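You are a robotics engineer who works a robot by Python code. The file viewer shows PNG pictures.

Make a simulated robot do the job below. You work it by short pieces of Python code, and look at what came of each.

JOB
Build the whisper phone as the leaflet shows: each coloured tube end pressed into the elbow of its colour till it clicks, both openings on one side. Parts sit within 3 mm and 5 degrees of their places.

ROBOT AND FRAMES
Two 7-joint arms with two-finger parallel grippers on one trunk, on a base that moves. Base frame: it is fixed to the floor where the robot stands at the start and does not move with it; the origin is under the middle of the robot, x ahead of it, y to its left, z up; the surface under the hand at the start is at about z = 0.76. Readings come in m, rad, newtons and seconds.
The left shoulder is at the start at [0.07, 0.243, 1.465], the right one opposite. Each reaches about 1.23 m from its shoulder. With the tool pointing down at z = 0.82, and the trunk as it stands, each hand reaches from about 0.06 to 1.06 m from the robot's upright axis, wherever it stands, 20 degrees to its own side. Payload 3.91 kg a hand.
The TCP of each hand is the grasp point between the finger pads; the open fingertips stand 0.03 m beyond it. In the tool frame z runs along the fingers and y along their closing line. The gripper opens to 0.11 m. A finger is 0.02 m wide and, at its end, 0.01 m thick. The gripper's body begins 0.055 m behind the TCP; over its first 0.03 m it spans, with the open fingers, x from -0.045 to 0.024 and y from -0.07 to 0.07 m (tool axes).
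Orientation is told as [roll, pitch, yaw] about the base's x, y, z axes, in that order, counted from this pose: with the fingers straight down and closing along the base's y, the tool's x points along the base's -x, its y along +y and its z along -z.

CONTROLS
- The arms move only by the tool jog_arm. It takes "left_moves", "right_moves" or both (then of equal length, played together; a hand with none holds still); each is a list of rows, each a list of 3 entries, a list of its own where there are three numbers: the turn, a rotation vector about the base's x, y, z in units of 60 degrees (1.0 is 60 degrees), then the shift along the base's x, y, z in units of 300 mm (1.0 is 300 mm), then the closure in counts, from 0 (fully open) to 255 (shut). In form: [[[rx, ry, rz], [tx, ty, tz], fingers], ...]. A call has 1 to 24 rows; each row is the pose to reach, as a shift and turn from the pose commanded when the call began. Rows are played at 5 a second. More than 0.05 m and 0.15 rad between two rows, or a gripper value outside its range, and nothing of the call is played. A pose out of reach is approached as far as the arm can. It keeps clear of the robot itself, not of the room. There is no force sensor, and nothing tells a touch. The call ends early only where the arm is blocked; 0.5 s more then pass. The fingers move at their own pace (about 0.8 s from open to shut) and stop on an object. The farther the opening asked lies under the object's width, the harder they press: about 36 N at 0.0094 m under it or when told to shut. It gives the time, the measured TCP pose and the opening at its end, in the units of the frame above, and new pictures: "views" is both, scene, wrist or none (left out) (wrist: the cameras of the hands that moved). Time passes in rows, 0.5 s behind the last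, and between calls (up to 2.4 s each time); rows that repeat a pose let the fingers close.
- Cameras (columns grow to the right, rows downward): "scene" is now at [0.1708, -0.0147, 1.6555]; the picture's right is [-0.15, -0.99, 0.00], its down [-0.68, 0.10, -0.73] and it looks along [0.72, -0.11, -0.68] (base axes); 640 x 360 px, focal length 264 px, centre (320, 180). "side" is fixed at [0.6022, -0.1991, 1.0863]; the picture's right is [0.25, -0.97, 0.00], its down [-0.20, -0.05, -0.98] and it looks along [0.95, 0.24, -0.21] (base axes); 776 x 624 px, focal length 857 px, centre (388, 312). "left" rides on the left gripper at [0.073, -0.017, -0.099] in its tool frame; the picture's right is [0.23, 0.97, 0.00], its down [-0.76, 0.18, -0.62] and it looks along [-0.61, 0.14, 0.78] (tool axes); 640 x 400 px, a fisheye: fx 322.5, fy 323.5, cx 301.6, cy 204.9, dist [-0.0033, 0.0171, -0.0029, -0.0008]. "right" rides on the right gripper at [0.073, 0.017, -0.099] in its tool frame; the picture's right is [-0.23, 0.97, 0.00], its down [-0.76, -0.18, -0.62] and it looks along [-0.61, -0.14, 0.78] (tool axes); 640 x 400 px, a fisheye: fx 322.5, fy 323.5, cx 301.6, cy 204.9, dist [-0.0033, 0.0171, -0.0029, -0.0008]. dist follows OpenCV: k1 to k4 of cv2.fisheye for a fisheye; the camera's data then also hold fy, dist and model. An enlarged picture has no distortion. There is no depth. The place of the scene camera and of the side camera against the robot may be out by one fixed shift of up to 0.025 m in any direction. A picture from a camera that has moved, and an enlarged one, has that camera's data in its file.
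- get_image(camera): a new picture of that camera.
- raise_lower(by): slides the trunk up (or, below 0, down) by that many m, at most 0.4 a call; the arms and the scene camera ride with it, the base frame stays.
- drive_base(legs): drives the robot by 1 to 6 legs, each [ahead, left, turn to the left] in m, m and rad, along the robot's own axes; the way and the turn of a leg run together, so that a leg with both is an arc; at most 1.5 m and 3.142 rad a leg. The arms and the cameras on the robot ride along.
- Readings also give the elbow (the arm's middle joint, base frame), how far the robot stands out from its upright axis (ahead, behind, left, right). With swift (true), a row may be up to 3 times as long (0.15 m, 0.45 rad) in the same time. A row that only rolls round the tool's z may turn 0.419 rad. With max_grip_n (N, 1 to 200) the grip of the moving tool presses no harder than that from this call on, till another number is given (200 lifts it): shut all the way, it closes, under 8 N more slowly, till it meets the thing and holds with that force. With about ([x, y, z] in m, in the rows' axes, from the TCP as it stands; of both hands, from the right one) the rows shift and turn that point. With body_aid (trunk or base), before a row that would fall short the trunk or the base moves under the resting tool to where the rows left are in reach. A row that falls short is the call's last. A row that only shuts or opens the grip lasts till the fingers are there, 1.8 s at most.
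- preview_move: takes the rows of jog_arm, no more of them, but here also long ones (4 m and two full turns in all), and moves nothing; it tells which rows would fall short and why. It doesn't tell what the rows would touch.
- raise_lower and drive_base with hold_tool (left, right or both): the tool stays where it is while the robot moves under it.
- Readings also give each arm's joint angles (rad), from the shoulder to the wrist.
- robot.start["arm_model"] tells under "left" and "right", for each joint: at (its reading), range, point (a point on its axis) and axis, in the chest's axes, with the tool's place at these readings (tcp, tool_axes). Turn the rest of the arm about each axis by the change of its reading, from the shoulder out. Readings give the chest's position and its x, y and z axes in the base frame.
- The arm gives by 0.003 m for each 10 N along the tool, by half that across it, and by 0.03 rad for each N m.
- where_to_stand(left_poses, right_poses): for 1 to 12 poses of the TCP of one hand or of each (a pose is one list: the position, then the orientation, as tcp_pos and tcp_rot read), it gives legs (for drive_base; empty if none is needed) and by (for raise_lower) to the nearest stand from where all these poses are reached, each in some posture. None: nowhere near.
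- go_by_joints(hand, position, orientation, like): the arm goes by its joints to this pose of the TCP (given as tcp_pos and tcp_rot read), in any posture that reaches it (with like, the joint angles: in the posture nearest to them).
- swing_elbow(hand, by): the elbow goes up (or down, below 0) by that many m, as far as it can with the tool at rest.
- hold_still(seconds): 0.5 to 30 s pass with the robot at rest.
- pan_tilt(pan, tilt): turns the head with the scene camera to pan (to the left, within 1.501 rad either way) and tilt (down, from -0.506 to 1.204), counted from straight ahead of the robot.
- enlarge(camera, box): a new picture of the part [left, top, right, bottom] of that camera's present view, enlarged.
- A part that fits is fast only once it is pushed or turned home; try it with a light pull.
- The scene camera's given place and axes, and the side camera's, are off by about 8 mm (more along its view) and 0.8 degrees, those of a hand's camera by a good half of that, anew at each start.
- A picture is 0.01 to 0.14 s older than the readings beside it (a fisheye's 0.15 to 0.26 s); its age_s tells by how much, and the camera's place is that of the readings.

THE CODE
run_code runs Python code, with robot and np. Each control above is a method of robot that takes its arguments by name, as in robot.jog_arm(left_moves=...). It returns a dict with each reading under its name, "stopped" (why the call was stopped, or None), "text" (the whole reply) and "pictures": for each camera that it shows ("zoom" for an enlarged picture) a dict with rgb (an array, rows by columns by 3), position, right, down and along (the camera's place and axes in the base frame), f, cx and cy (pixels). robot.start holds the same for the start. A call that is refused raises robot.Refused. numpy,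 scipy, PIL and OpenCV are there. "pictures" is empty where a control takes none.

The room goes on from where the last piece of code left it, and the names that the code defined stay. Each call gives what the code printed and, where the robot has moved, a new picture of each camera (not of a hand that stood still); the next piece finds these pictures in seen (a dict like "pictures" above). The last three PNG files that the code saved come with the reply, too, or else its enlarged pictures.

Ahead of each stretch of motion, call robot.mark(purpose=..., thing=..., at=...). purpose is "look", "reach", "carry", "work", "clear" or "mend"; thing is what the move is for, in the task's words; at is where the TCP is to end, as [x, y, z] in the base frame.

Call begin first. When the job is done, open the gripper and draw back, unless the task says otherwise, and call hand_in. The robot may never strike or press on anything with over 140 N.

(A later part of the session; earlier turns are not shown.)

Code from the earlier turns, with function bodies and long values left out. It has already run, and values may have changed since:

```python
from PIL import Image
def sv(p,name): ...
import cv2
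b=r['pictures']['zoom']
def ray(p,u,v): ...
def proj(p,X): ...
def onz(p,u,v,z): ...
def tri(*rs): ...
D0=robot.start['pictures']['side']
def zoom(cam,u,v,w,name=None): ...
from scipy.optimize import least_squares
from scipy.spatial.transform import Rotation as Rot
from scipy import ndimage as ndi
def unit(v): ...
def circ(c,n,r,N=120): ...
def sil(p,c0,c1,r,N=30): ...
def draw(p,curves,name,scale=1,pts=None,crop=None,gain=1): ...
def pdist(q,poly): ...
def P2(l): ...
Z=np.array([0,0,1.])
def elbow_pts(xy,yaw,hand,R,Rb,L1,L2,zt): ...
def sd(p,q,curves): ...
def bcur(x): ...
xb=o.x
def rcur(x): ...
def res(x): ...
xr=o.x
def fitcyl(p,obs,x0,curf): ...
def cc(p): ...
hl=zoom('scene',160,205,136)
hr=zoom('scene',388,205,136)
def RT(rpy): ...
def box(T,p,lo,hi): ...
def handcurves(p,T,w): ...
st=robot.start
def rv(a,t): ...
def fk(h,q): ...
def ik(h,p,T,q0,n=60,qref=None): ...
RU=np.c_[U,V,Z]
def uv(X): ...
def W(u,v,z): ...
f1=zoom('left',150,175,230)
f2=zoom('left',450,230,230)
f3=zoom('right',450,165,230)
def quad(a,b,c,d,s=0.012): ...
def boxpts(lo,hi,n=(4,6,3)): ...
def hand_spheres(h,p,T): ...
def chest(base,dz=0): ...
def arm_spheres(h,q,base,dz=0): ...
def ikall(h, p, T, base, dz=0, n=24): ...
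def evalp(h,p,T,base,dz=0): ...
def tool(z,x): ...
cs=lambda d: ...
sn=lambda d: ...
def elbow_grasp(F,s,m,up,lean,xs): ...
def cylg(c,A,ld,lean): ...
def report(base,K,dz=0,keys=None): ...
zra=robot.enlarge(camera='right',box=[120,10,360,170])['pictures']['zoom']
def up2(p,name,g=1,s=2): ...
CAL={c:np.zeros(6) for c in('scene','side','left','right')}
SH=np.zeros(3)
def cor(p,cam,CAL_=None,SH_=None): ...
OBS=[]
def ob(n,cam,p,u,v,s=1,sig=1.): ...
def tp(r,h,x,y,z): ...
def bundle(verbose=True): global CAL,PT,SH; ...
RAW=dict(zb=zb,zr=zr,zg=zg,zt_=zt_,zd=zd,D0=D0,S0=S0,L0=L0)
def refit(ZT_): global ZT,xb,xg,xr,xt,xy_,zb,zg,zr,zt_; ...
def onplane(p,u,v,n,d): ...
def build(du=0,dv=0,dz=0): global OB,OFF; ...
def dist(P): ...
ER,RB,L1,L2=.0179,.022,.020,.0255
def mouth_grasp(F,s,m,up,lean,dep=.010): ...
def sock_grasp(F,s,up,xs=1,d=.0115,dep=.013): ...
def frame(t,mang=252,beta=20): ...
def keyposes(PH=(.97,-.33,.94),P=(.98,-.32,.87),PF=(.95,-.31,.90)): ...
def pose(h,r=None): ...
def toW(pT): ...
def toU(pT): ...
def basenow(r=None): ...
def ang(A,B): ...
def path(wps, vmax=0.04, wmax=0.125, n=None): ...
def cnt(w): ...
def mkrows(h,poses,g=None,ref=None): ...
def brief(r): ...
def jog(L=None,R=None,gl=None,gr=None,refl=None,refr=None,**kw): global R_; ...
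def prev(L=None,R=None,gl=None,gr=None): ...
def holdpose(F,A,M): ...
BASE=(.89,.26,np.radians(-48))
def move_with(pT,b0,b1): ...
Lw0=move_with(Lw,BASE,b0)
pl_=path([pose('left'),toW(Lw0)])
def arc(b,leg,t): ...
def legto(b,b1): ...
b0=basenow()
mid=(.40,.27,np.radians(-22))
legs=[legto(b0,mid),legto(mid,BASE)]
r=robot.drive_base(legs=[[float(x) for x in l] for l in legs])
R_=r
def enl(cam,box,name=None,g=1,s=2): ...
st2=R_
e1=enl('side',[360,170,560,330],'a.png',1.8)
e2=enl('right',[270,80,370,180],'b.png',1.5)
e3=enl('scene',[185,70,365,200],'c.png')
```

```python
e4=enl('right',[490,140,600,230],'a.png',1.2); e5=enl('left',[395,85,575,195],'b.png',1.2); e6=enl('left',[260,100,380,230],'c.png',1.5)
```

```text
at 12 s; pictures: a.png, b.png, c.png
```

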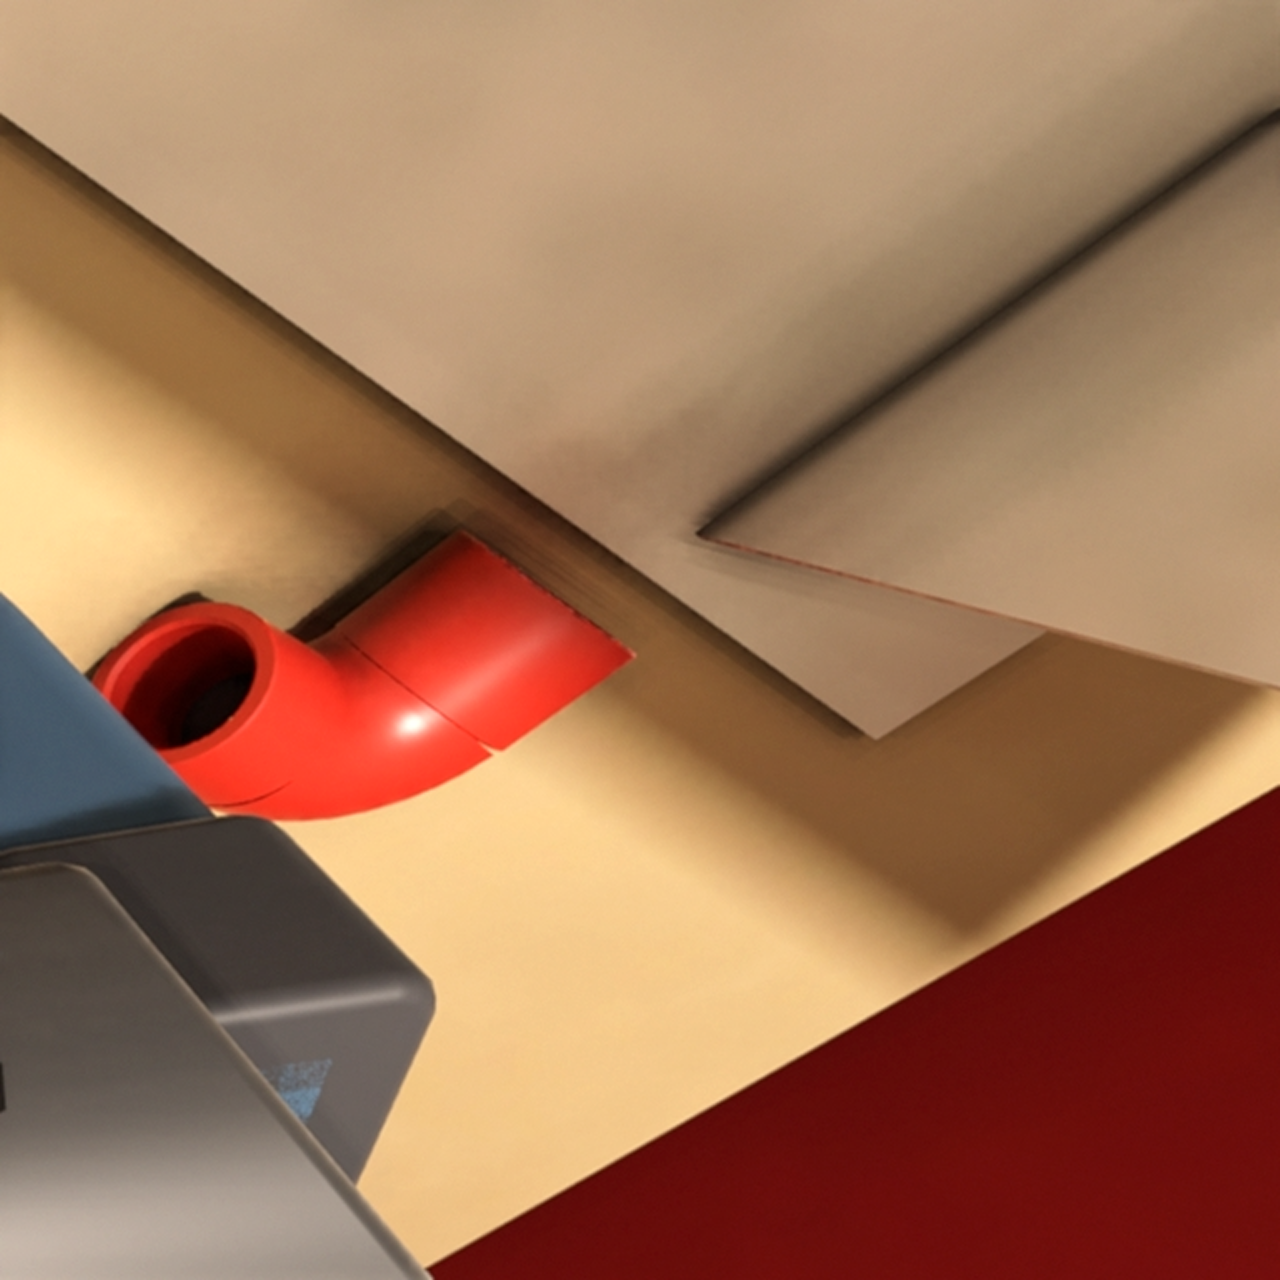

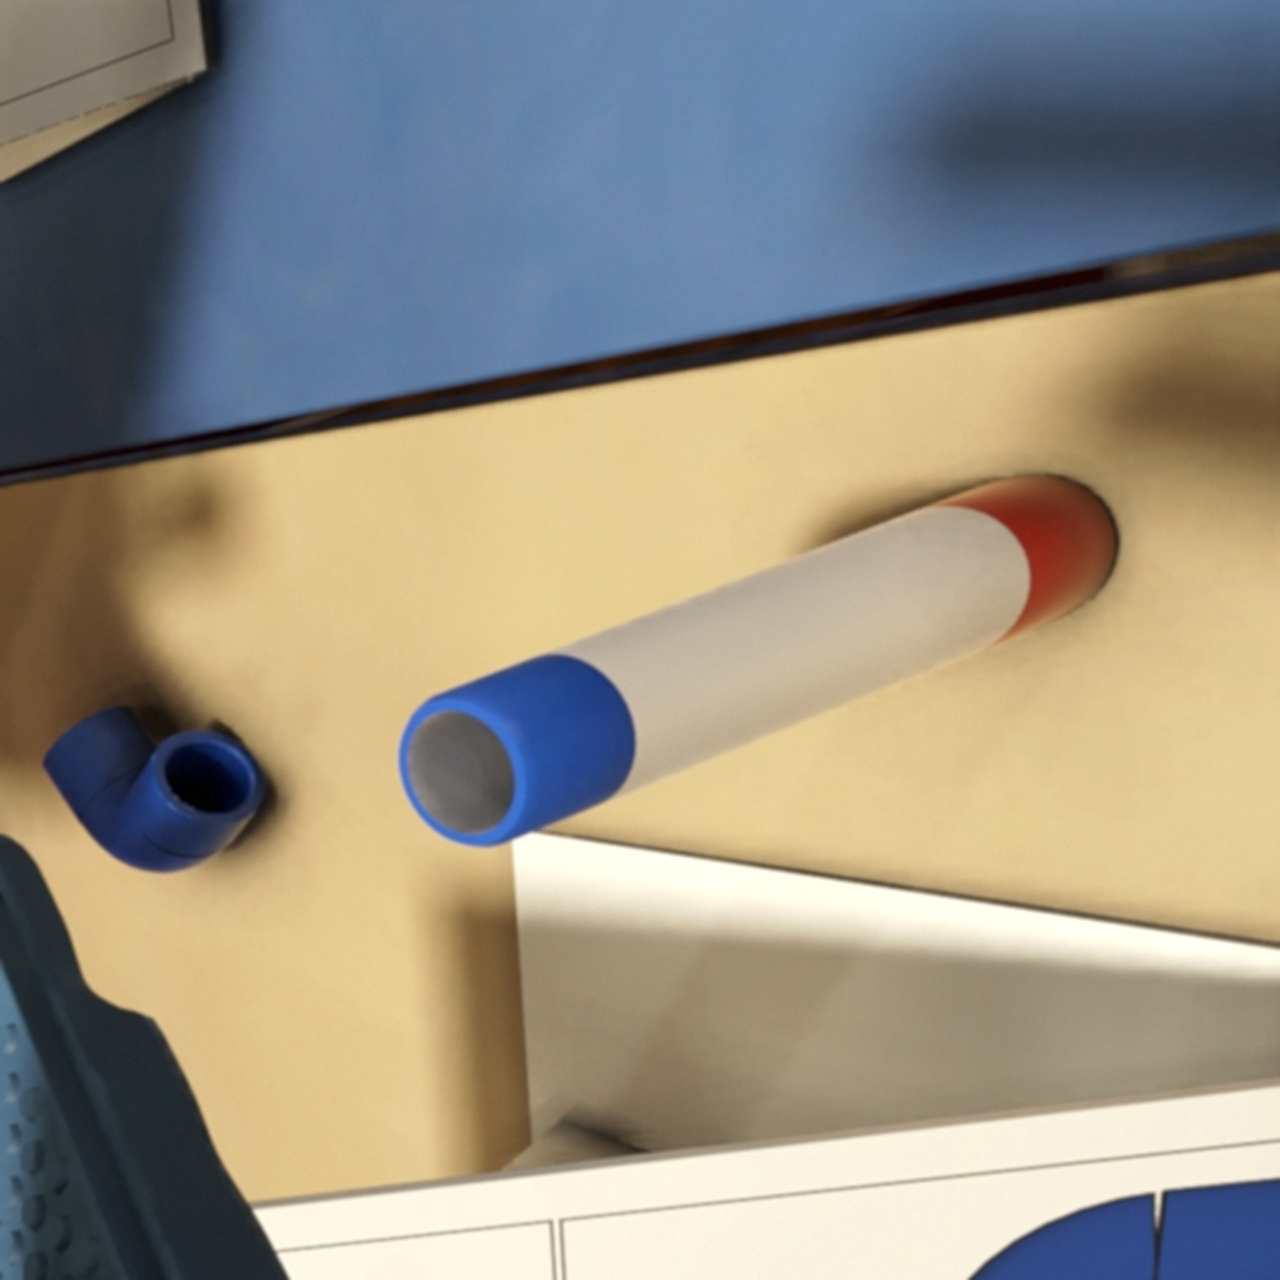

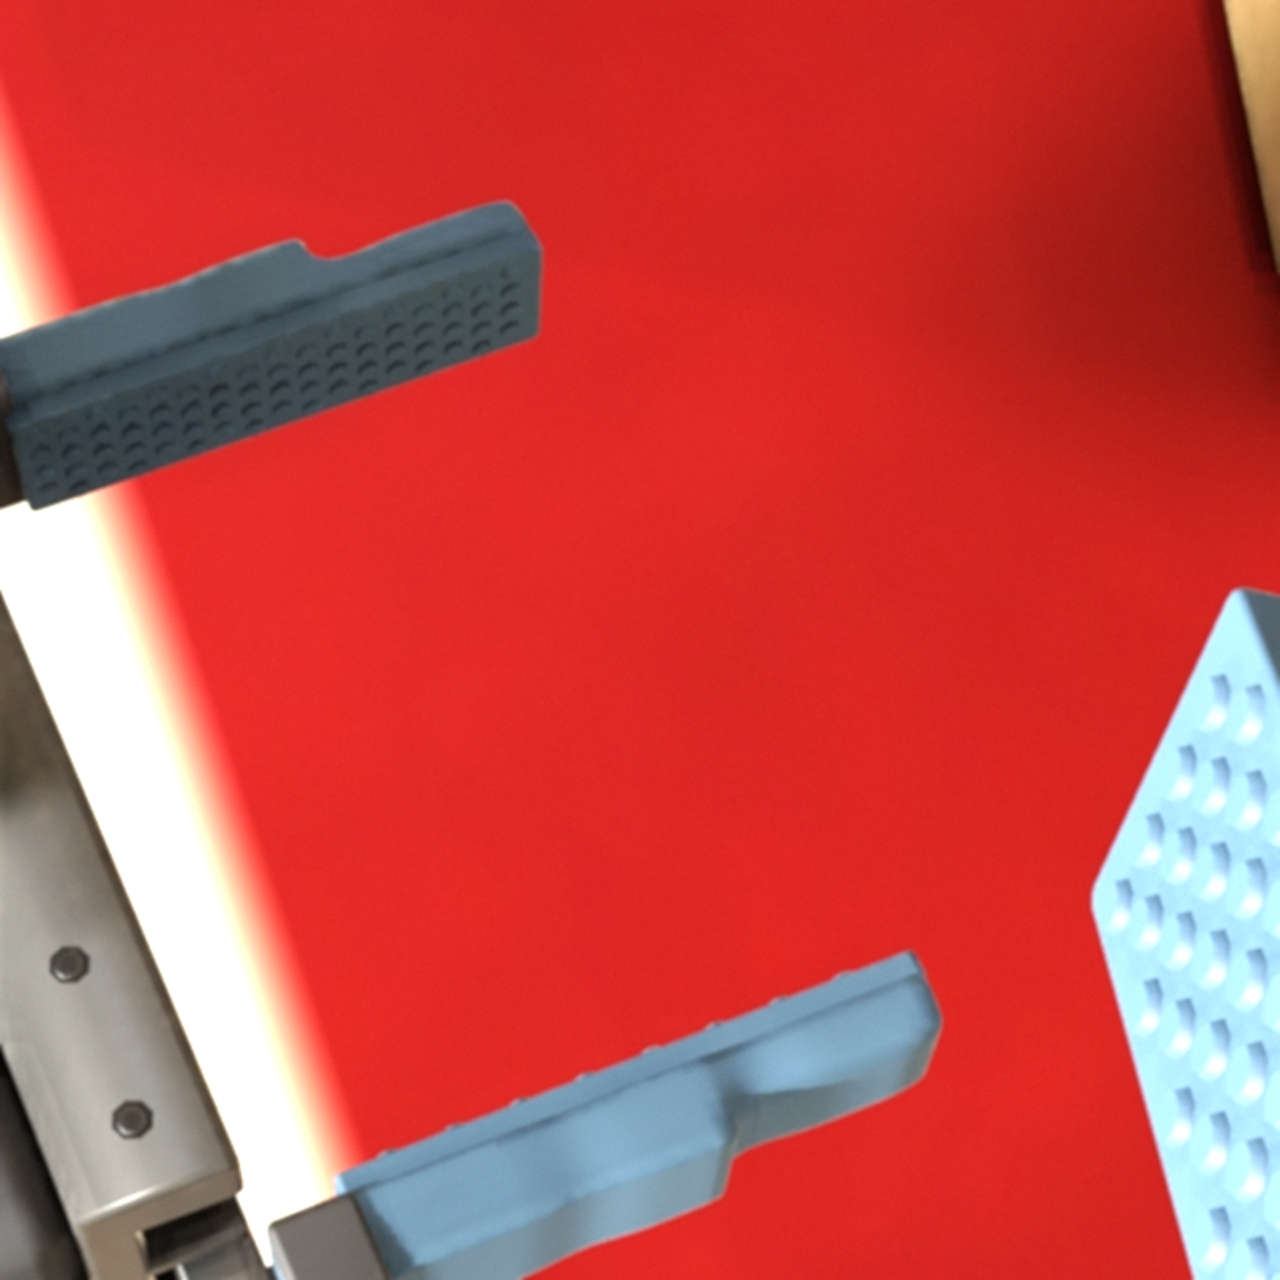

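```python
# restructure: observations carry an epoch, and pad corners are symbolic
OLD=[o for o in OBS if isinstance(o[0],str)]
OBS=[o+(0,) for o in OLD]
def ob(n,cam,p,u,v,s=1,sig=1.,ep=1): OBS.append((n,cam,{k:w for k,w in p.items() if k!='rgb'},u/s,v/s,sig,ep))
def pad(r,h,sx,sy): return (np.array(r[h+'_tcp_pos']),RT(r[h+'_tcp_rot']),sx,sy,r[h+'_width'],h)
for cam,p,h,sx,sy,q in [('left',f1,'left',1,-1,(976,443)),('left',f1,'left',-1,-1,(972,597)),('left',f2,'left',1,1,(376,352)),('left',f2,'left',-1,1,(302,480)),
  ('right',f3,'right',1,1,(324,479)),('right',f3,'right',-1,1,(325,637)),('right',zra,'right',1,-1,(489,1050)),('right',zra,'right',-1,-1,(558,1188)),
  ('scene',hr,'right',1,1,(433,710)),('scene',hl,'left',1,-1,(905,634)),('scene',hl,'left',1,1,(572,676))]:
    ob(pad(st,h,sx,sy),cam,p,*q,2,1.5,1)
for cam,p,h,sx,sy,q,sg in [('side',e1,'right',1,1,(188,963),3),('side',e1,'right',-1,1,(335,937),3),('side',e1,'right',1,-1,(1116,1156),3),('left',e6,'right',1,-1,(541,245),3),('left',e6,'right',-1,-1,(538,337),3),('left',e6,'right',1,1,(912,951),3),
  ('left',e6,'left',1,1,(1238,588),3),('left',e6,'left',-1,1,(1090,897),3),('scene',e3,'right',1,1,(981,286),1.5)]: ob(pad(st2,h,sx,sy),cam,p,*q,2,sg)
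ob('green','scene',e3,742,98,2);ob('blue','scene',e3,994,374,2);ob('lb3','scene',e3,924,495,2);ob('blue','right',e2,741,338,2,2);ob('red','right',e4,190,685,2,2.5)
ob('fin2','right',e4,698,533,2,2);ob('lb4','right',e4,876,739,2,2);ob('tube','left',e5,461,771,2,1.5);ob('blue','left',e5,208,778,2,1.5);ob('lb3','left',e5,513,835,2,2)
ob('lb3','side',D0,345,526,1,.8);ob('fin2','side',RAW['zd'],490,414,1,1.5);ob('lb4','side',RAW['zd'],509,378,1,1.5);ob('lb3','scene',b,506,237,1,1.5,0);ob('Bfar','scene',e3,483,1,2,2);ob('lb2','scene',e3,896,292,2,1.5)
ODO=np.zeros(3); PADP=np.zeros(3)
def bundle(verbose=True):
    global CAL,SH,PT,ODO,PADP
    names=sorted({o[0] for o in OBS if isinstance(o[0],str)}); names=[n for n in names if sum(isinstance(o[0],str) and o[0]==n for o in OBS)>1]
    O=[o for o in OBS if not isinstance(o[0],str) or o[0] in names]
    X0=[tri(*[ray(cor(o[2],o[1]),o[3],o[4]) for o in O if isinstance(o[0],str) and o[0]==n])[0] for n in names]
    cams=list(CAL)
    def un(x): return {c:x[6*i:6*i+6] for i,c in enumerate(cams)},x[24:27],x[27:30],x[30:33],dict(zip(names,x[33:].reshape(-1,3)))
    def res(x):
        C,s,od,pp,P=un(x); r=[]; Ro=rv(Z,od[2])
        for n,cam,p,u,v,sig,ep in O:
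            if isinstance(n,str):
                X=P[n]
                if ep==0 and cam!='side': X=Ro@(X-[1,0,0])+[1+od[0],od[1],0]
            elif isinstance(n,tuple): X=n[0]+n[1]@np.array([n[2]*(.01+pp[0]),n[3]*(n[4]/2+pp[1]),.03+pp[2]])
            else: X=n
            r.append((proj(cor(p,cam,C,s),X)[0]-[u,v])/sig)
        for c in cams:
            k=1 if c in('scene','side') else .55; r.append(C[c]/(k*np.array([.005,.005,.009,.008,.008,.008])))
        r.append(s/.014); r.append(od/[.005,.005,.005]); r.append(pp/[.0005,.0005,.001]); zA=[P[n][2] for n in names if n[0]=='A']; r.append((np.array(zA)-np.mean(zA))/.001)
        r.append([(P['red'][2]-P['blue'][2])/.0005,(P['yel'][2]-P['blue'][2]+.0008)/.0007])
        return np.concatenate(r)
    o=least_squares(res,np.r_[np.concatenate([CAL[c] for c in cams]),SH,ODO,PADP,np.ravel(X0)],x_scale=.001,loss='soft_l1',f_scale=2,max_nfev=25)
    CAL,SH,ODO,PADP,PT=un(o.x)
    if verbose:
        for c in cams: print(c,CAL[c])
        print('shift',SH,'odo',ODO,'pad',PADP); cov=np.linalg.inv(o.jac.T@o.jac); sdv=np.sqrt(np.diag(cov))[33:].reshape(-1,3)
        for n,s_ in zip(names,sdv):
            if n[0]!='A' or n=='A1': print(n,PT[n],uv(PT[n]),s_)
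        print([(n if isinstance(n,str) else 'f',cam,np.round(o.fun[2*i:2*i+2],1).tolist()) for i,(n,cam,*_) in enumerate(O) if np.abs(o.fun[2*i:2*i+2]).max()>1.5])
bundle()
```

```text
scene [-0.0027 -0.0132  0.0097  0.0106 -0.0073  0.0011]
side [ 0.0003  0.0012  0.009  -0.005   0.0092 -0.0023]
left [-0.0042 -0.0018 -0.0025 -0.006   0.0056 -0.0115]
right [ 0.0028  0.0039 -0.0045  0.0007 -0.0033 -0.0043]
shift [-0.0013 -0.0096 -0.0141] odo [-0.0025  0.0019 -0.0019] pad [-0.0002  0.0008  0.0005]
A1 [ 0.6441 -0.078   0.7593] [ 0.6053 -0.2336  0.7593] [0.0017 0.0018 0.0019]
Bfar [ 1.7687 -0.1618  0.7622] [ 1.675  -0.5907  0.7622] [0.0045 0.0017 0.0021]
Bnear [1.0497 0.1464 0.7587] [ 1.0536 -0.1156  0.7587] [0.0052 0.004  0.0038]
blue [ 1.2215 -0.1236  0.7779] [ 1.1539 -0.4195  0.7779] [0.0006 0.0005 0.001 ]
fin2 [1.526  0.0661 0.7638] [ 1.4955 -0.3103  0.7638] [0.004  0.0018 0.0025]
green [ 1.4899 -0.1702  0.8226] [ 1.4026 -0.5305  0.8226] [0.0018 0.001  0.0012]
la1 [ 0.6249 -0.2597  0.7647] [ 0.5421 -0.4051  0.7647] [0.002  0.0018 0.0031]
la2 [ 0.6411 -0.2653  0.7801] [ 0.5565 -0.4144  0.7801] [0.0021 0.0017 0.0033]
la3 [ 0.6541 -0.3088  0.8525] [ 0.5584 -0.4598  0.8525] [0.0026 0.0019 0.0046]
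la4 [ 0.7282 -0.2425  0.7789] [ 0.6464 -0.4137  0.7789] [0.0027 0.0015 0.004 ]
lb1 [1.1622 0.1583 0.7561] [ 1.1655 -0.1316  0.7561] [0.0025 0.0013 0.0019]
lb2 [1.1947 0.0143 1.0228] [ 1.1617 -0.2792  1.0228] [0.0017 0.001  0.001 ]
lb3 [ 1.2057 -0.0275  0.7626] [ 1.1621 -0.3225  0.7626] [0.0011 0.0007 0.0012]
lb4 [1.6127 0.0782 0.7617] [ 1.5827 -0.3198  0.7617] [0.0056 0.0022 0.003 ]
red [ 1.475  -0.0187  0.7777] [ 1.4254 -0.3799  0.7777] [0.0018 0.001  0.0011]
tube [1.1137 0.0574 0.8787] [ 1.0937 -0.2175  0.8787] [0.0006 0.0006 0.0006]
yel [ 1.4997 -0.0833  0.7771] [ 1.4334 -0.4487  0.7771] [0.0024 0.0011 0.0012]
[('tube', 'scene', [-0.3, 1.5]), ('blue', 'scene', [1.6, 0.1]), ('f', 'left', [2.3, -0.5]), ('f', 'left', [2.0, -0.5]), ('f', 'scene', [-0.1, -1.6]), ('f', 'left', [-2.8, 0.0]), ('f', 'left', [-2.5, 0.7])]
at 12 s; pictures: none, as the robot has not moved
```

```python
refit(.76); build(.007,-.004,0); BASE=basenow()
e4c=cor(e4,'right'); e2c=cor(e2,'right')
def elbow_curves(p,F,s,m):
    S1=F-s*L1; M1=S1-s*RB+m*RB; Mo=M1+m*L2; C=S1+m*RB
    cv=dict(sock_out=[circ(F-s*.0005,s,ER)],sock_in=[circ(F-s*.0017,s,SR)],seam1=[circ(S1,s,ER)],seam2=[circ(M1,m,ER)],mouth_out=[circ(Mo-m*.0005,m,ER)],mouth_in=[circ(Mo-m*.001,m,.0142)],s_sil=sil(p,F,S1,ER),m_sil=sil(p,M1,Mo,ER))
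    t=np.linspace(0,np.pi/2,20); cen=C+RB*(np.outer(np.cos(t),-m)+np.outer(np.sin(t),-s)); tan=np.outer(np.sin(t),m)+np.outer(np.cos(t),-s)
    ss=[[],[]]
    for c_,t_ in zip(cen,tan):
        a_,b_=sil(p,c_,c_+t_*1e-4,ER,2); ss[0].append(a_[0]); ss[1].append(b_[0])
    cv['b_sil']=[np.array(ss[0]),np.array(ss[1])]
    return cv
SR=.0134
def flat(xy,yaw,hand,z): s=np.array([np.cos(yaw),np.sin(yaw),0]); return np.array([xy[0],xy[1],z]),s,hand*np.cross(Z,s)
allc=lambda d:sum(d.values(),[])
draw(e4c,allc(elbow_curves(e4c,*flat(PT['red'][:2],xr[2],-1,.778))),'a.png',2); draw(e2c,allc(elbow_curves(e2c,*flat(PT['blue'][:2],xb[2],1,.778))),'b.png',2)
Fr_,sr,mr=flat(PT['red'][:2],xr[2],-1,.778); Fr_,sr,mr=uv(Fr_),uv(sr),uv(mr); G=mouth_grasp(Fr_,sr,mr,Z,22); print(G)
pre=(G[0]-G[1][:,2]*.06,G[1]); cur=toU(pose('right'))
via=(np.array([1.25,-.405,.90]),G[1])
pp=path([cur,via,pre]); print(len(pp))
for p,T in pp+[G]:
    P,r_=hand_spheres('right',p,T); print(p.round(3),'hand',round((dist(P)-r_).min(),3),' '.join('%d:%.0f'%(a_[0],a_[3]*1000) for a_ in evalp('right',p,T,BASE) if 20<=a_[0]<=110))
print([(a_[0],a_[4].round(2).tolist()) for a_ in evalp('right',*cur,BASE)])
```

```text
blue [ 1.2213 -0.1232  2.5642  0.018   0.0221  0.0201  0.0256  0.0135  0.0142  0.0186] 146.91795051306815 1.4796093264198054
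red [ 1.4826 -0.0172  3.4228  0.7576] 196.11393157570745 2.1658486509800365
[ 1.4928 -0.1703  0.018   0.0621  0.0141] 1.2815951901649505
[ 1.5015 -0.0833  0.0181  0.0171  0.014 ] 0.9829929972679045
[1.1118 0.0561 0.0131 0.1197 0.0123 0.0201] 1.1344075818878967
(array([ 1.4664, -0.3511,  0.7965]), array([[-0.031 ,  0.9994, -0.0125],
       [ 0.9267,  0.0334,  0.3744],
       [ 0.3746,  0.    , -0.9272]]))
14
[ 1.115 -0.399  0.976] hand 0.068 40:135 50:135 60:135 70:135 80:103 90:74 100:53 110:40
[ 1.129 -0.401  0.963] hand 0.073 40:122 50:122 60:122 70:122 80:101 90:72 100:52 110:39
[ 1.145 -0.403  0.952] hand 0.059 40:109 50:109 60:109 70:109 80:98 90:71 100:51 110:39
[ 1.162 -0.404  0.94 ] hand 0.054 40:97 50:97 60:97 70:97 80:97 90:70 100:51 110:39
[ 1.182 -0.404  0.929] hand 0.057 30:86 40:86 50:86 60:86 70:86 80:86 90:70 100:52 110:41
[ 1.207 -0.405  0.917] hand 0.062 30:75 40:75 50:75 60:75 70:75 80:75 90:72 100:54 110:44
[ 1.24  -0.405  0.904] hand 0.065 30:65 40:65 50:65 60:65 70:65 80:65 90:65 100:59 110:50
[ 1.276 -0.404  0.891] hand 0.061 20:43 30:61 40:61 50:61 60:61 70:61 80:61 90:61 100:61 110:59
[ 1.313 -0.4    0.881] hand 0.064 20:23 30:46 40:64 50:64 60:64 70:64 80:64 90:64 100:64 110:64
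[ 1.35  -0.395  0.872] hand 0.065 20:3 30:27 40:51 50:70 60:70 70:70 80:70 90:70 100:70 110:70
[ 1.387 -0.388  0.865] hand 0.06 20:-15 30:10 40:33 50:55 60:76 70:78 80:78 90:78 100:78 110:78
[ 1.424 -0.382  0.859] hand 0.056 20:-26 30:-5 40:18 50:40 60:63 70:84 80:86 90:86 100:86 110:86
[ 1.454 -0.376  0.854] hand 0.053 20:-29 30:-12 40:9 50:32 60:55 70:76 80:92 90:92 100:92 110:92
[ 1.467 -0.374  0.852] hand 0.051 20:-24 30:-10 40:9 50:30 60:52 70:72 80:87 90:94 100:94 110:94
[ 1.466 -0.351  0.797] hand 0.032 20:-52 30:-40 40:-24 50:-5 60:14 70:31 80:45 90:54 100:61 110:64
[(40, [0.66, -0.24, 1.03]), (50, [0.63, -0.29, 1.07]), (60, [0.61, -0.34, 1.12]), (70, [0.61, -0.38, 1.18]), (80, [0.61, -0.41, 1.24]), (90, [0.63, -0.44, 1.3]), (100, [0.65, -0.47, 1.37]), (110, [0.69, -0.48, 1.43]), (120, [0.73, -0.48, 1.49]), (130, [0.78, -0.48, 1.54])]
at 12 s; pictures: a.png, b.png
```

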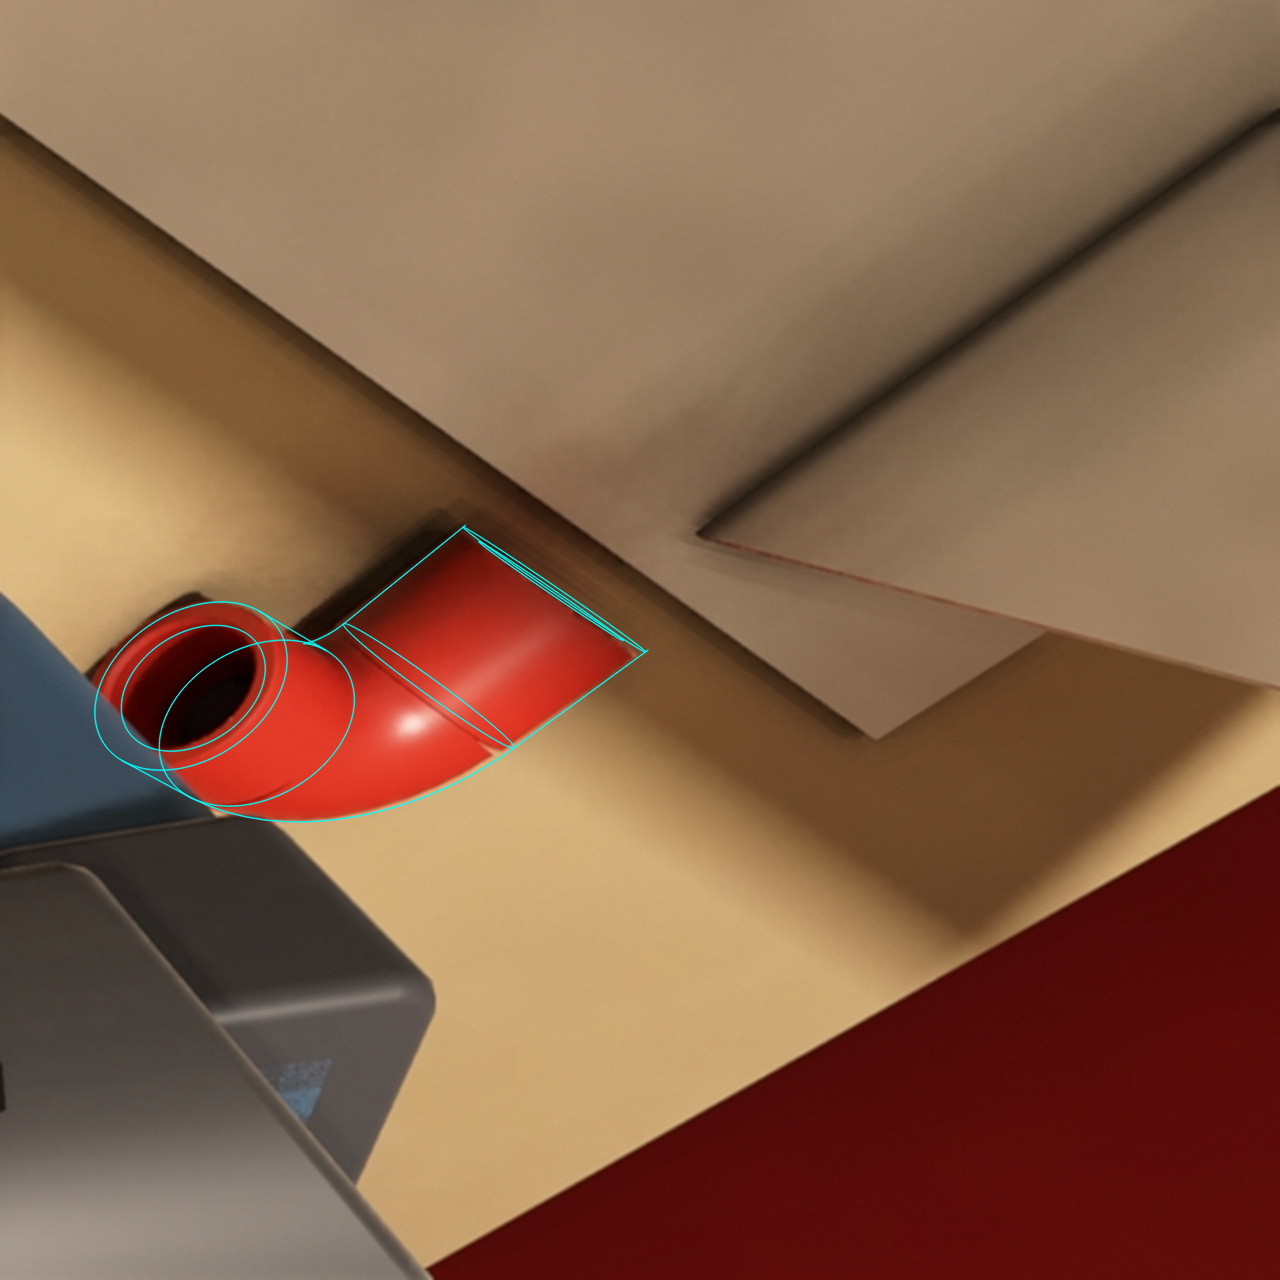

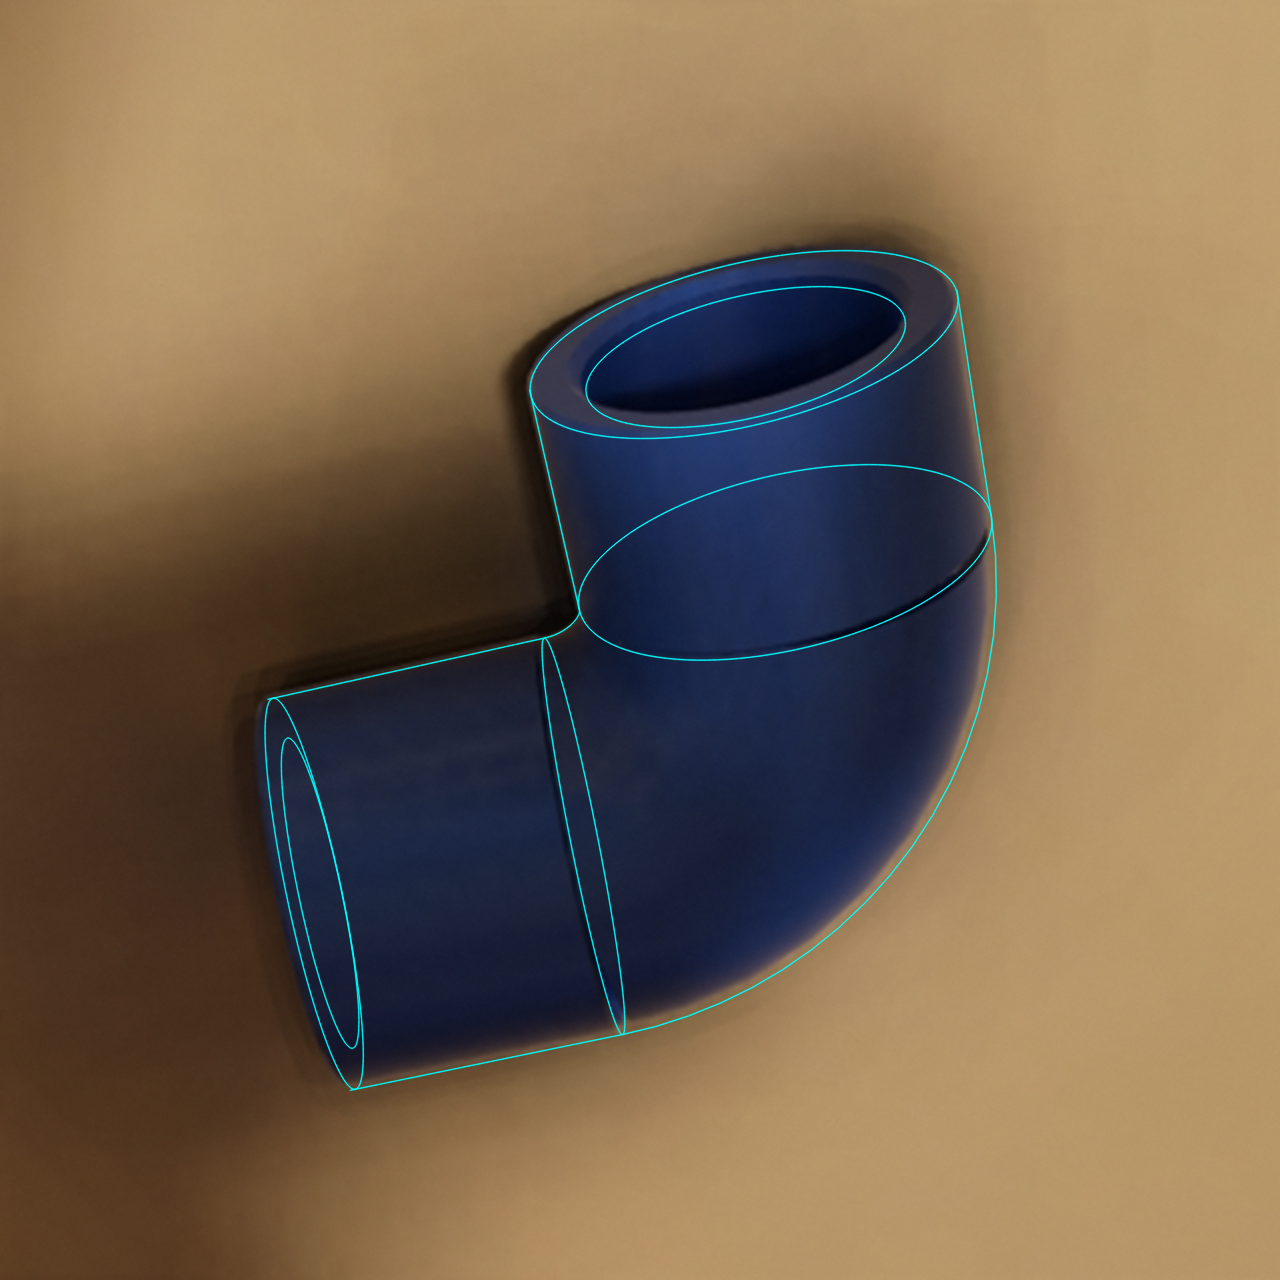

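```python
def swivel(h,r=None):
    x,R,P,X=fk(h,(r or R_)[h+'_joint angles']); S,E,w=P[1],P[3],P[5]; e=unit(w-S); dn=unit(-Z+e*e[2]); o=unit(np.cross(Z,e))*(1 if h=='left' else -1); d=E-S
    return np.degrees(np.arctan2(d@o,d@dn))
def qfor(h,pT,sw,near=None):
    c=[a_ for a_ in evalp(h,*pT,BASE) if a_[0]==sw]; near=np.array(R_[h+'_joint angles']) if near is None else near
    return min(c,key=lambda a_:np.linalg.norm(a_[1]-near))[1]
def jsim(h,q0,q1,n=9):
    c,Rc=chest(BASE)
    for t in np.linspace(0,1,n):
        q=np.array(q0)*(1-t)+np.array(q1)*t; x,R,_,_=fk(h,q); P,rad,J=arm_spheres(h,q,BASE); P2_,r2=hand_spheres(h,c+Rc@x,Rc@R)
        print(round(t,2),(c+Rc@x).round(3),'arm',round((dist(P)-rad).min(),3),'hand',round((dist(P2_)-r2).min(),3),'elbow',J[3].round(2))
def rpy(T): return Rot.from_matrix(T@np.diag([-1.,1,-1])).as_euler('xyz').tolist()
def gbj(h,pT,q):
    global R_
    p,T=toW(pT); r=robot.go_by_joints(hand=h,position=p.tolist(),orientation=rpy(T),like=[float(x) for x in q]); R_=r; brief(r); print('swivel',swivel(h)); return r
via1=(np.array([1.20,-.41,.92]),G[1]); q1=qfor('right',via1,80); print(swivel('right'),q1); jsim('right',R_['right_joint angles'],q1)
```

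```text
30.99182355810672 [ 0.8984  0.7712 -1.2956  1.5654  1.4855 -1.4093  1.4118]
0.0 [ 1.107 -0.39   0.987] arm 0.135 hand 0.062 elbow [ 0.68 -0.19  0.99]
0.12 [ 1.152 -0.38   0.985] arm 0.118 hand 0.049 elbow [ 0.7  -0.23  1.01]
0.25 [ 1.187 -0.369  0.981] arm 0.108 hand 0.042 elbow [ 0.71 -0.27  1.03]
0.38 [ 1.21  -0.361  0.973] arm 0.102 hand 0.037 elbow [ 0.72 -0.3   1.06]
0.5 [ 1.224 -0.357  0.963] arm 0.102 hand 0.037 elbow [ 0.72 -0.33  1.09]
0.62 [ 1.229 -0.36   0.951] arm 0.107 hand 0.035 elbow [ 0.73 -0.36  1.12]
0.75 [ 1.225 -0.369  0.94 ] arm 0.115 hand 0.037 elbow [ 0.73 -0.38  1.15]
0.88 [ 1.216 -0.386  0.929] arm 0.089 hand 0.051 elbow [ 0.72 -0.4   1.18]
1.0 [ 1.2  -0.41  0.92] arm 0.058 hand 0.058 elbow [ 0.72 -0.42  1.22]
at 12 s; pictures: none, as the robot has not moved
```

```python
robot.mark(purpose="reach",thing="red elbow",at=(RU@G[0]).tolist())
r=robot.swing_elbow(hand="right",by=0.27); R_=r; brief(r); print('swivel',swivel('right'))
via=(np.array([1.28,-.405,.89]),G[1])
if r['stopped'] is None and swivel('right')>65:
    pp=path([pose('right'),toW(via)]); print(len(pp))
    r=jog(R=pp,gr=np.linspace(0,cnt(.056),len(pp)).round()); print('swivel',swivel('right'))
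```

```text
t 14.6 stopped None
left uvz [ 1.0533 -0.1463  1.0388] rot [-1.188, -0.407, -0.221] w 0.065 q [-0.187, 0.223, -0.768, 2.283, 0.347, -0.805, 0.826] elb [1.1357 0.4995 0.9358]
right uvz [ 1.1079 -0.3976  0.9831] rot [-0.001, 0.002, -0.588] w 0.1102 q [0.881, 0.981, -1.295, 1.974, 1.103, -1.435, 0.972] elb [ 0.6136 -0.4272  1.262 ]
swivel 83.06822906979393
8
right err mm [-0.5386  0.4787  0.4   ] deg [-0.06 -0.    0.49]
t 17.4 stopped None
left uvz [ 1.0534 -0.1462  1.0388] rot [-1.188, -0.407, -0.221] w 0.065 q [-0.188, 0.222, -0.77, 2.281, 0.344, -0.801, 0.824] elb [1.1363 0.5001 0.9358]
right uvz [ 1.2795 -0.4045  0.8904] rot [0.0, 0.383, -1.281] w 0.056 q [0.846, 0.597, -1.187, 1.414, 1.381, -1.477, 1.396] elb [ 0.7935 -0.3931  1.168 ]
swivel 70.67953977952702
at 17 s; pictures: scene, right, side
```

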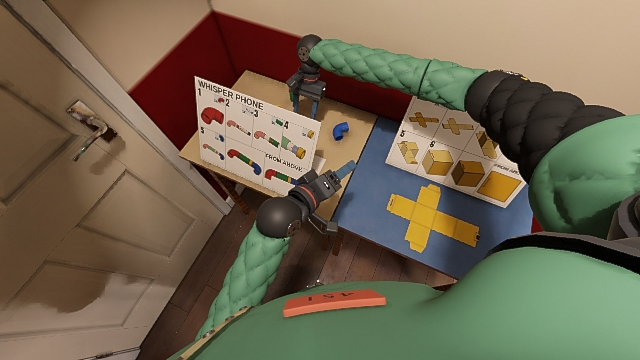

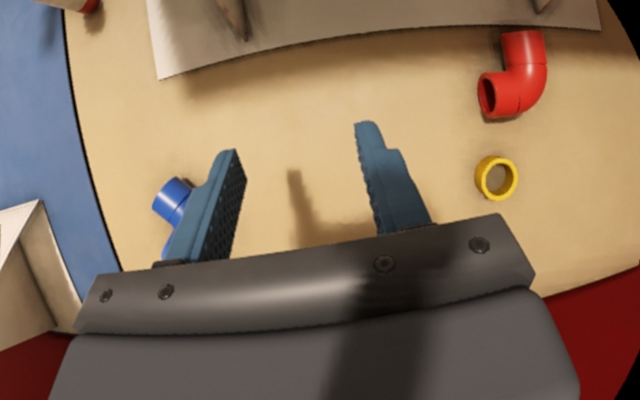

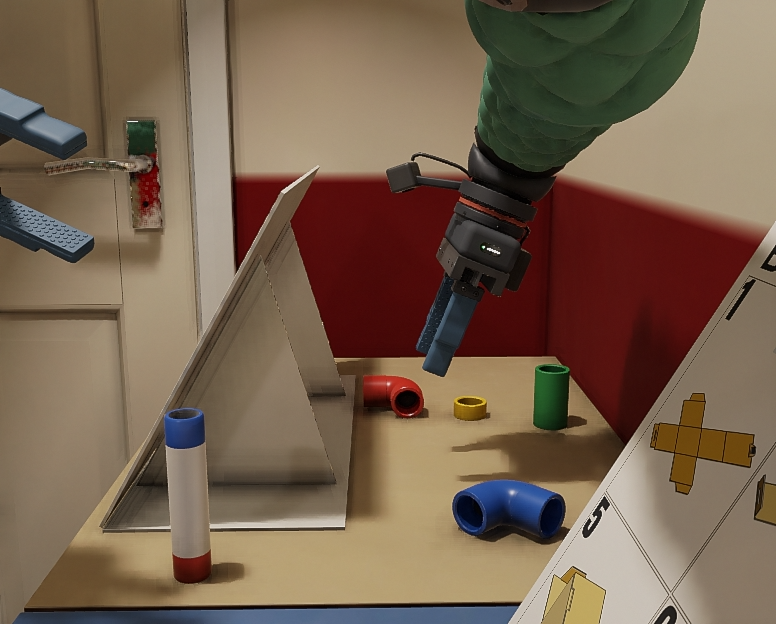

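```python
def sd_cyl(X,c0,a,L,R,r=0):
    d=X-c0; h=d@a; rho=np.linalg.norm(d-h[...,None]*a,axis=-1); o=np.maximum(rho-R,np.maximum(-h,h-L))
    return np.maximum(o,r-rho) if r else o
class Elb:
    def __init__(s,F,a,m): s.F,s.s,s.m=np.array(F),np.array(a),np.array(m)
    def sdf(s,X):
        S1=s.F-s.s*L1; C=S1+s.m*RB; M1=C-s.s*RB; d=X-C; x=d@-s.s; y=d@-s.m; z=d@np.cross(s.s,s.m)
        t=np.maximum(np.hypot(np.hypot(x,y)-RB,z)-ER+.0003,np.maximum(-x,-y))
        return np.minimum(t,np.minimum(sd_cyl(X,S1,s.s,L1,ER,SR+.0005),sd_cyl(X,M1,s.m,L2,ER,.0146)))
    def curves(s,p):
        c=elbow_curves(p,s.F,s.s,s.m); S1=s.F-s.s*L1; Mo=S1-s.s*RB+s.m*(RB+L2)
        return c['s_sil']+c['m_sil']+c['b_sil']+[circ(s.F-s.s*.0003,s.s,ER-.0002),circ(Mo-s.m*.0003,s.m,ER-.0002)]
    def extra(s,p): c=elbow_curves(p,s.F,s.s,s.m); return c['seam1']+c['seam2']+c['sock_in']+c['mouth_in']
class Cyl:
    def __init__(s,B,a,kind):
        s.B,s.a,s.k=np.array(B),np.array(a),kind; s.L,s.R,s.r=DIM[kind]
    def sdf(s,X): return sd_cyl(X,s.B,s.a,s.L,s.R,s.r+.0005)
    def curves(s,p):
        T=s.B+s.a*s.L
        if s.k=='tube': return sil(p,s.B+s.a*.002,T-s.a*.002,s.R,60)+[circ(s.B,s.a,s.R-.0009),circ(T,s.a,s.R-.0009),circ(s.B+s.a*.02,s.a,s.R),circ(T-s.a*.02,s.a,s.R)]
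        return sil(p,s.B,T,s.R,int(s.L*700)+5)+[circ(s.B+s.a*.0003,s.a,s.R-.0002),circ(T-s.a*.0003,s.a,s.R-.0002)]
    def extra(s,p): return [circ(s.B+s.a*(s.L-.001),s.a,s.r)]
DIM=dict(tube=(.1195,.0130,.0102),green=(.062,.0179,.014),yellow=(.017,.0179,.014))
class Hand:
    def __init__(s,h,r=None): r=r or R_; s.p,s.T=pose(h,r); s.w=r[h+'_width']
    def sdf(s,X):
        d=(X-s.p)@s.T; x,y,z=d[...,0],np.abs(d[...,1]),d[...,2]
        f=np.maximum(np.maximum(np.abs(x)-.0115,z-.0315),np.maximum(np.maximum(s.w/2-.0002-y,y-s.w/2-.016),-.056-z))
        b_=np.maximum(np.maximum(np.maximum(x-.026,-.046-x),y-.058),np.maximum(z+.053,-.24-z))
        return np.minimum(f,b_)
    def curves(s,p): return box(s.T,s.p,(-.0098,s.w/2+.0008,-.045),(.0098,s.w/2+.004,.0305))+box(s.T,s.p,(-.0098,-s.w/2-.004,-.045),(.0098,-s.w/2-.0008,.0305))
def visible(p,X,solids):
    d=p['position']-X; D=np.linalg.norm(d,axis=1); d=d/D[:,None]; ts=np.r_[np.arange(.001,.05,.001),np.arange(.05,.3,.003)]
    Y=X[:,None]+d[:,None]*ts[None,:,None]; ok=np.ones(len(X),bool)
    for s_ in solids: ok&=~((s_.sdf(Y)<-.0004)&(ts[None]<D[:,None]-.02)).any(1)
    return ok
def edgepts(p,parts,solids,rng,thr,mask=None):
    if '_f' not in p: p['_f']=cv2.GaussianBlur(255*(p['rgb'].astype(np.float32)/255)**.7,(0,0),.9)
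    im=p['_f']; Hh,Ww=im.shape[:2]; out=[]; k=0
    for part in parts:
        for c in part.curves(p):
            q=proj(p,c); t=np.gradient(q,axis=0); t/=np.maximum(np.linalg.norm(t,axis=1),1e-9)[:,None]; n=np.c_[-t[:,1],t[:,0]]
            ok=visible(p,c,solids)&(q[:,0]>rng+2)&(q[:,0]<Ww-rng-2)&(q[:,1]>rng+2)&(q[:,1]<Hh-rng-2)
            if mask: ok&=mask(q)
            s_=np.arange(-rng,rng+.01,.5)
            for i in np.where(ok)[0]:
                pr=0
                for o in(-2,0,2):
                    xy=q[i]+n[i]*s_[:,None]+t[i]*o-.5; pr=pr+np.stack([ndi.map_coordinates(im[...,j],[xy[:,1],xy[:,0]],order=1) for j in range(3)],1)/3
                g=np.linalg.norm(np.gradient(pr,axis=0),axis=1)*2; j=(g*np.exp(-.5*(s_/(rng*.9))**2)).argmax()
                if 0<j<len(g)-1 and g[j]>thr and g[j]>=max(g[j-1],g[j+1]):
                    o=.5*(g[j-1]-g[j+1])/(g[j-1]-2*g[j]+g[j+1]-1e-9); out.append((k+i,*(q[i]+n[i]*(s_[j]+.5*o)),*n[i]))
            k+=len(c)
    return np.array(out).reshape(-1,5)
def efit(views,f,x0,sig,occ=(),rngs=(14,8,5,3),thr=4,masks=None,camsig=None):
    # views: corrected pictures; f(x)->parts; sig: prior sigmas about x0
    x0=np.array(x0,float); sig=np.array(sig,float); x=x0.copy(); masks=masks or [None]*len(views)
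    for rng in rngs:
        parts=f(x); E=[edgepts(p,parts,list(parts)+list(occ),rng,thr,m_) for p,m_ in zip(views,masks)]
        def res(x):
            parts=f(x); r=[(x-x0)/sig]
            for p,e in zip(views,E):
                if len(e): q=proj(p,np.vstack([c for part in parts for c in part.curves(p)]))[e[:,0].astype(int)]; r.append(((q-e[:,1:3])*e[:,3:5]).sum(1)/max(1,rng/4))
            return np.concatenate(r)
        o=least_squares(res,x,x_scale=np.minimum(sig,.01),loss='cauchy',max_nfev=15); x=o.x
    print('fit',x,'n',[len(e) for e in E],'med',np.median(np.abs(o.fun[len(x):])).round(2))
    return x,E
def show(p,parts,name,E=None,occ=(),g=1.3,s=2,extra=True):
    im=cv2.resize(np.clip(255*(p['rgb']/255.)**.75*g,0,255).astype(np.uint8),None,fx=s,fy=s,interpolation=cv2.INTER_CUBIC)
    for part in parts:
        for c in part.curves(p)+(part.extra(p) if extra and hasattr(part,'extra') else []):
            q=proj(p,c)*s-.5; ok=visible(p,c,[z for z in list(parts)+list(occ) if not(isinstance(part,Hand) and z is part)])
            for i in range(len(c)-1):
                if ok[i] and ok[i+1] and np.abs(q[i:i+2]).max()<1e4: cv2.line(im,tuple(np.round(q[i]*16).astype(int).tolist()),tuple(np.round(q[i+1]*16).astype(int).tolist()),(0,255,255),1,cv2.LINE_AA,4)
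    if E is not None:
        for e in E[::2]: cv2.circle(im,(int(e[1]*s),int(e[2]*s)),1,(255,255,0),-1)
    if name: Image.fromarray(im).save(name)
    return im
def mosaic(ims,name,H=800):
    Image.fromarray(np.hstack([cv2.resize(i,(int(i.shape[1]*H/i.shape[0]),H),interpolation=cv2.INTER_AREA) for i in ims])).save(name)
def view(cam,X,half):
    # enlarged, calibrated picture around world point X covering +-half metres
    p=cor(robot.get_image(camera=cam)['pictures'][cam],cam); X=np.array(X); d=unit(X-p['position']); e=unit(np.cross(d,p['down'])); f_=np.cross(d,e)
    q=proj(p,np.array([X+half*(a_*e+b_*f_) for a_,b_ in[(1,0),(-1,0),(0,1),(0,-1),(.7,.7),(-.7,.7),(.7,-.7),(-.7,-.7)]])); Hh,Ww=p['rgb'].shape[:2]
    lo=np.clip(q.min(0),0,[Ww-8,Hh-8]); hi=np.clip(q.max(0),8,[Ww,Hh]); raw=robot.enlarge(camera=cam,box=[int(lo[0]),int(lo[1]),int(np.ceil(hi[0])),int(np.ceil(hi[1]))])['pictures']['zoom']
    c=cor(raw,cam); c['raw']=raw; c['cam']=cam; return c
vr=view('right',PT['red']+W(.02,.015,0),.05); vs=view('side',PT['red']+W(.02,.015,0),.05); vy=view('right',PT['yel'],.035); vys=view('side',PT['yel'],.05)
occ=[Hand('right')]
fR=lambda x:[Elb(*flat(x[:2],x[2],-1,x[3]))]
xR,E=efit([vr,vs],fR,[*PT['red'][:2],xr[2],.778],[.01,.01,.1,.003],occ); print(uv(fR(xR)[0].F),np.degrees(xR[2]))
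mosaic([show(vr,fR(xR),None,E[0],occ),show(vs,fR(xR),None,E[1],occ)],'a.png')
fY=lambda x:[Cyl(x,Z,'yellow')]
xY,E=efit([vy,vys],fY,PT['yel']-Z*.017,[.01,.01,.003],occ); print(uv(xY))
mosaic([show(vy,fY(xY),None,E[0],occ),show(vys,fY(xY),None,E[1],occ)],'b.png')
e7=enl('side',[0,100,180,280]); e8=enl('side',[370,280,500,390]); st3=R_
mosaic([show(cor(e7,'side'),[Hand('left')],None),show(cor(e8,'side'),[Hand('right')],None)],'c.png')
```

```text
fit [ 1.4719 -0.0192  3.41    0.7785] n [117, 235] med 0.37
[ 1.4222 -0.3797  0.7785] 195.3771509767802
fit [ 1.5004 -0.0832  0.7599] n [30, 134] med 0.33
[ 1.4341 -0.4487  0.7599]
at 17 s; pictures: a.png, b.png, c.png
```

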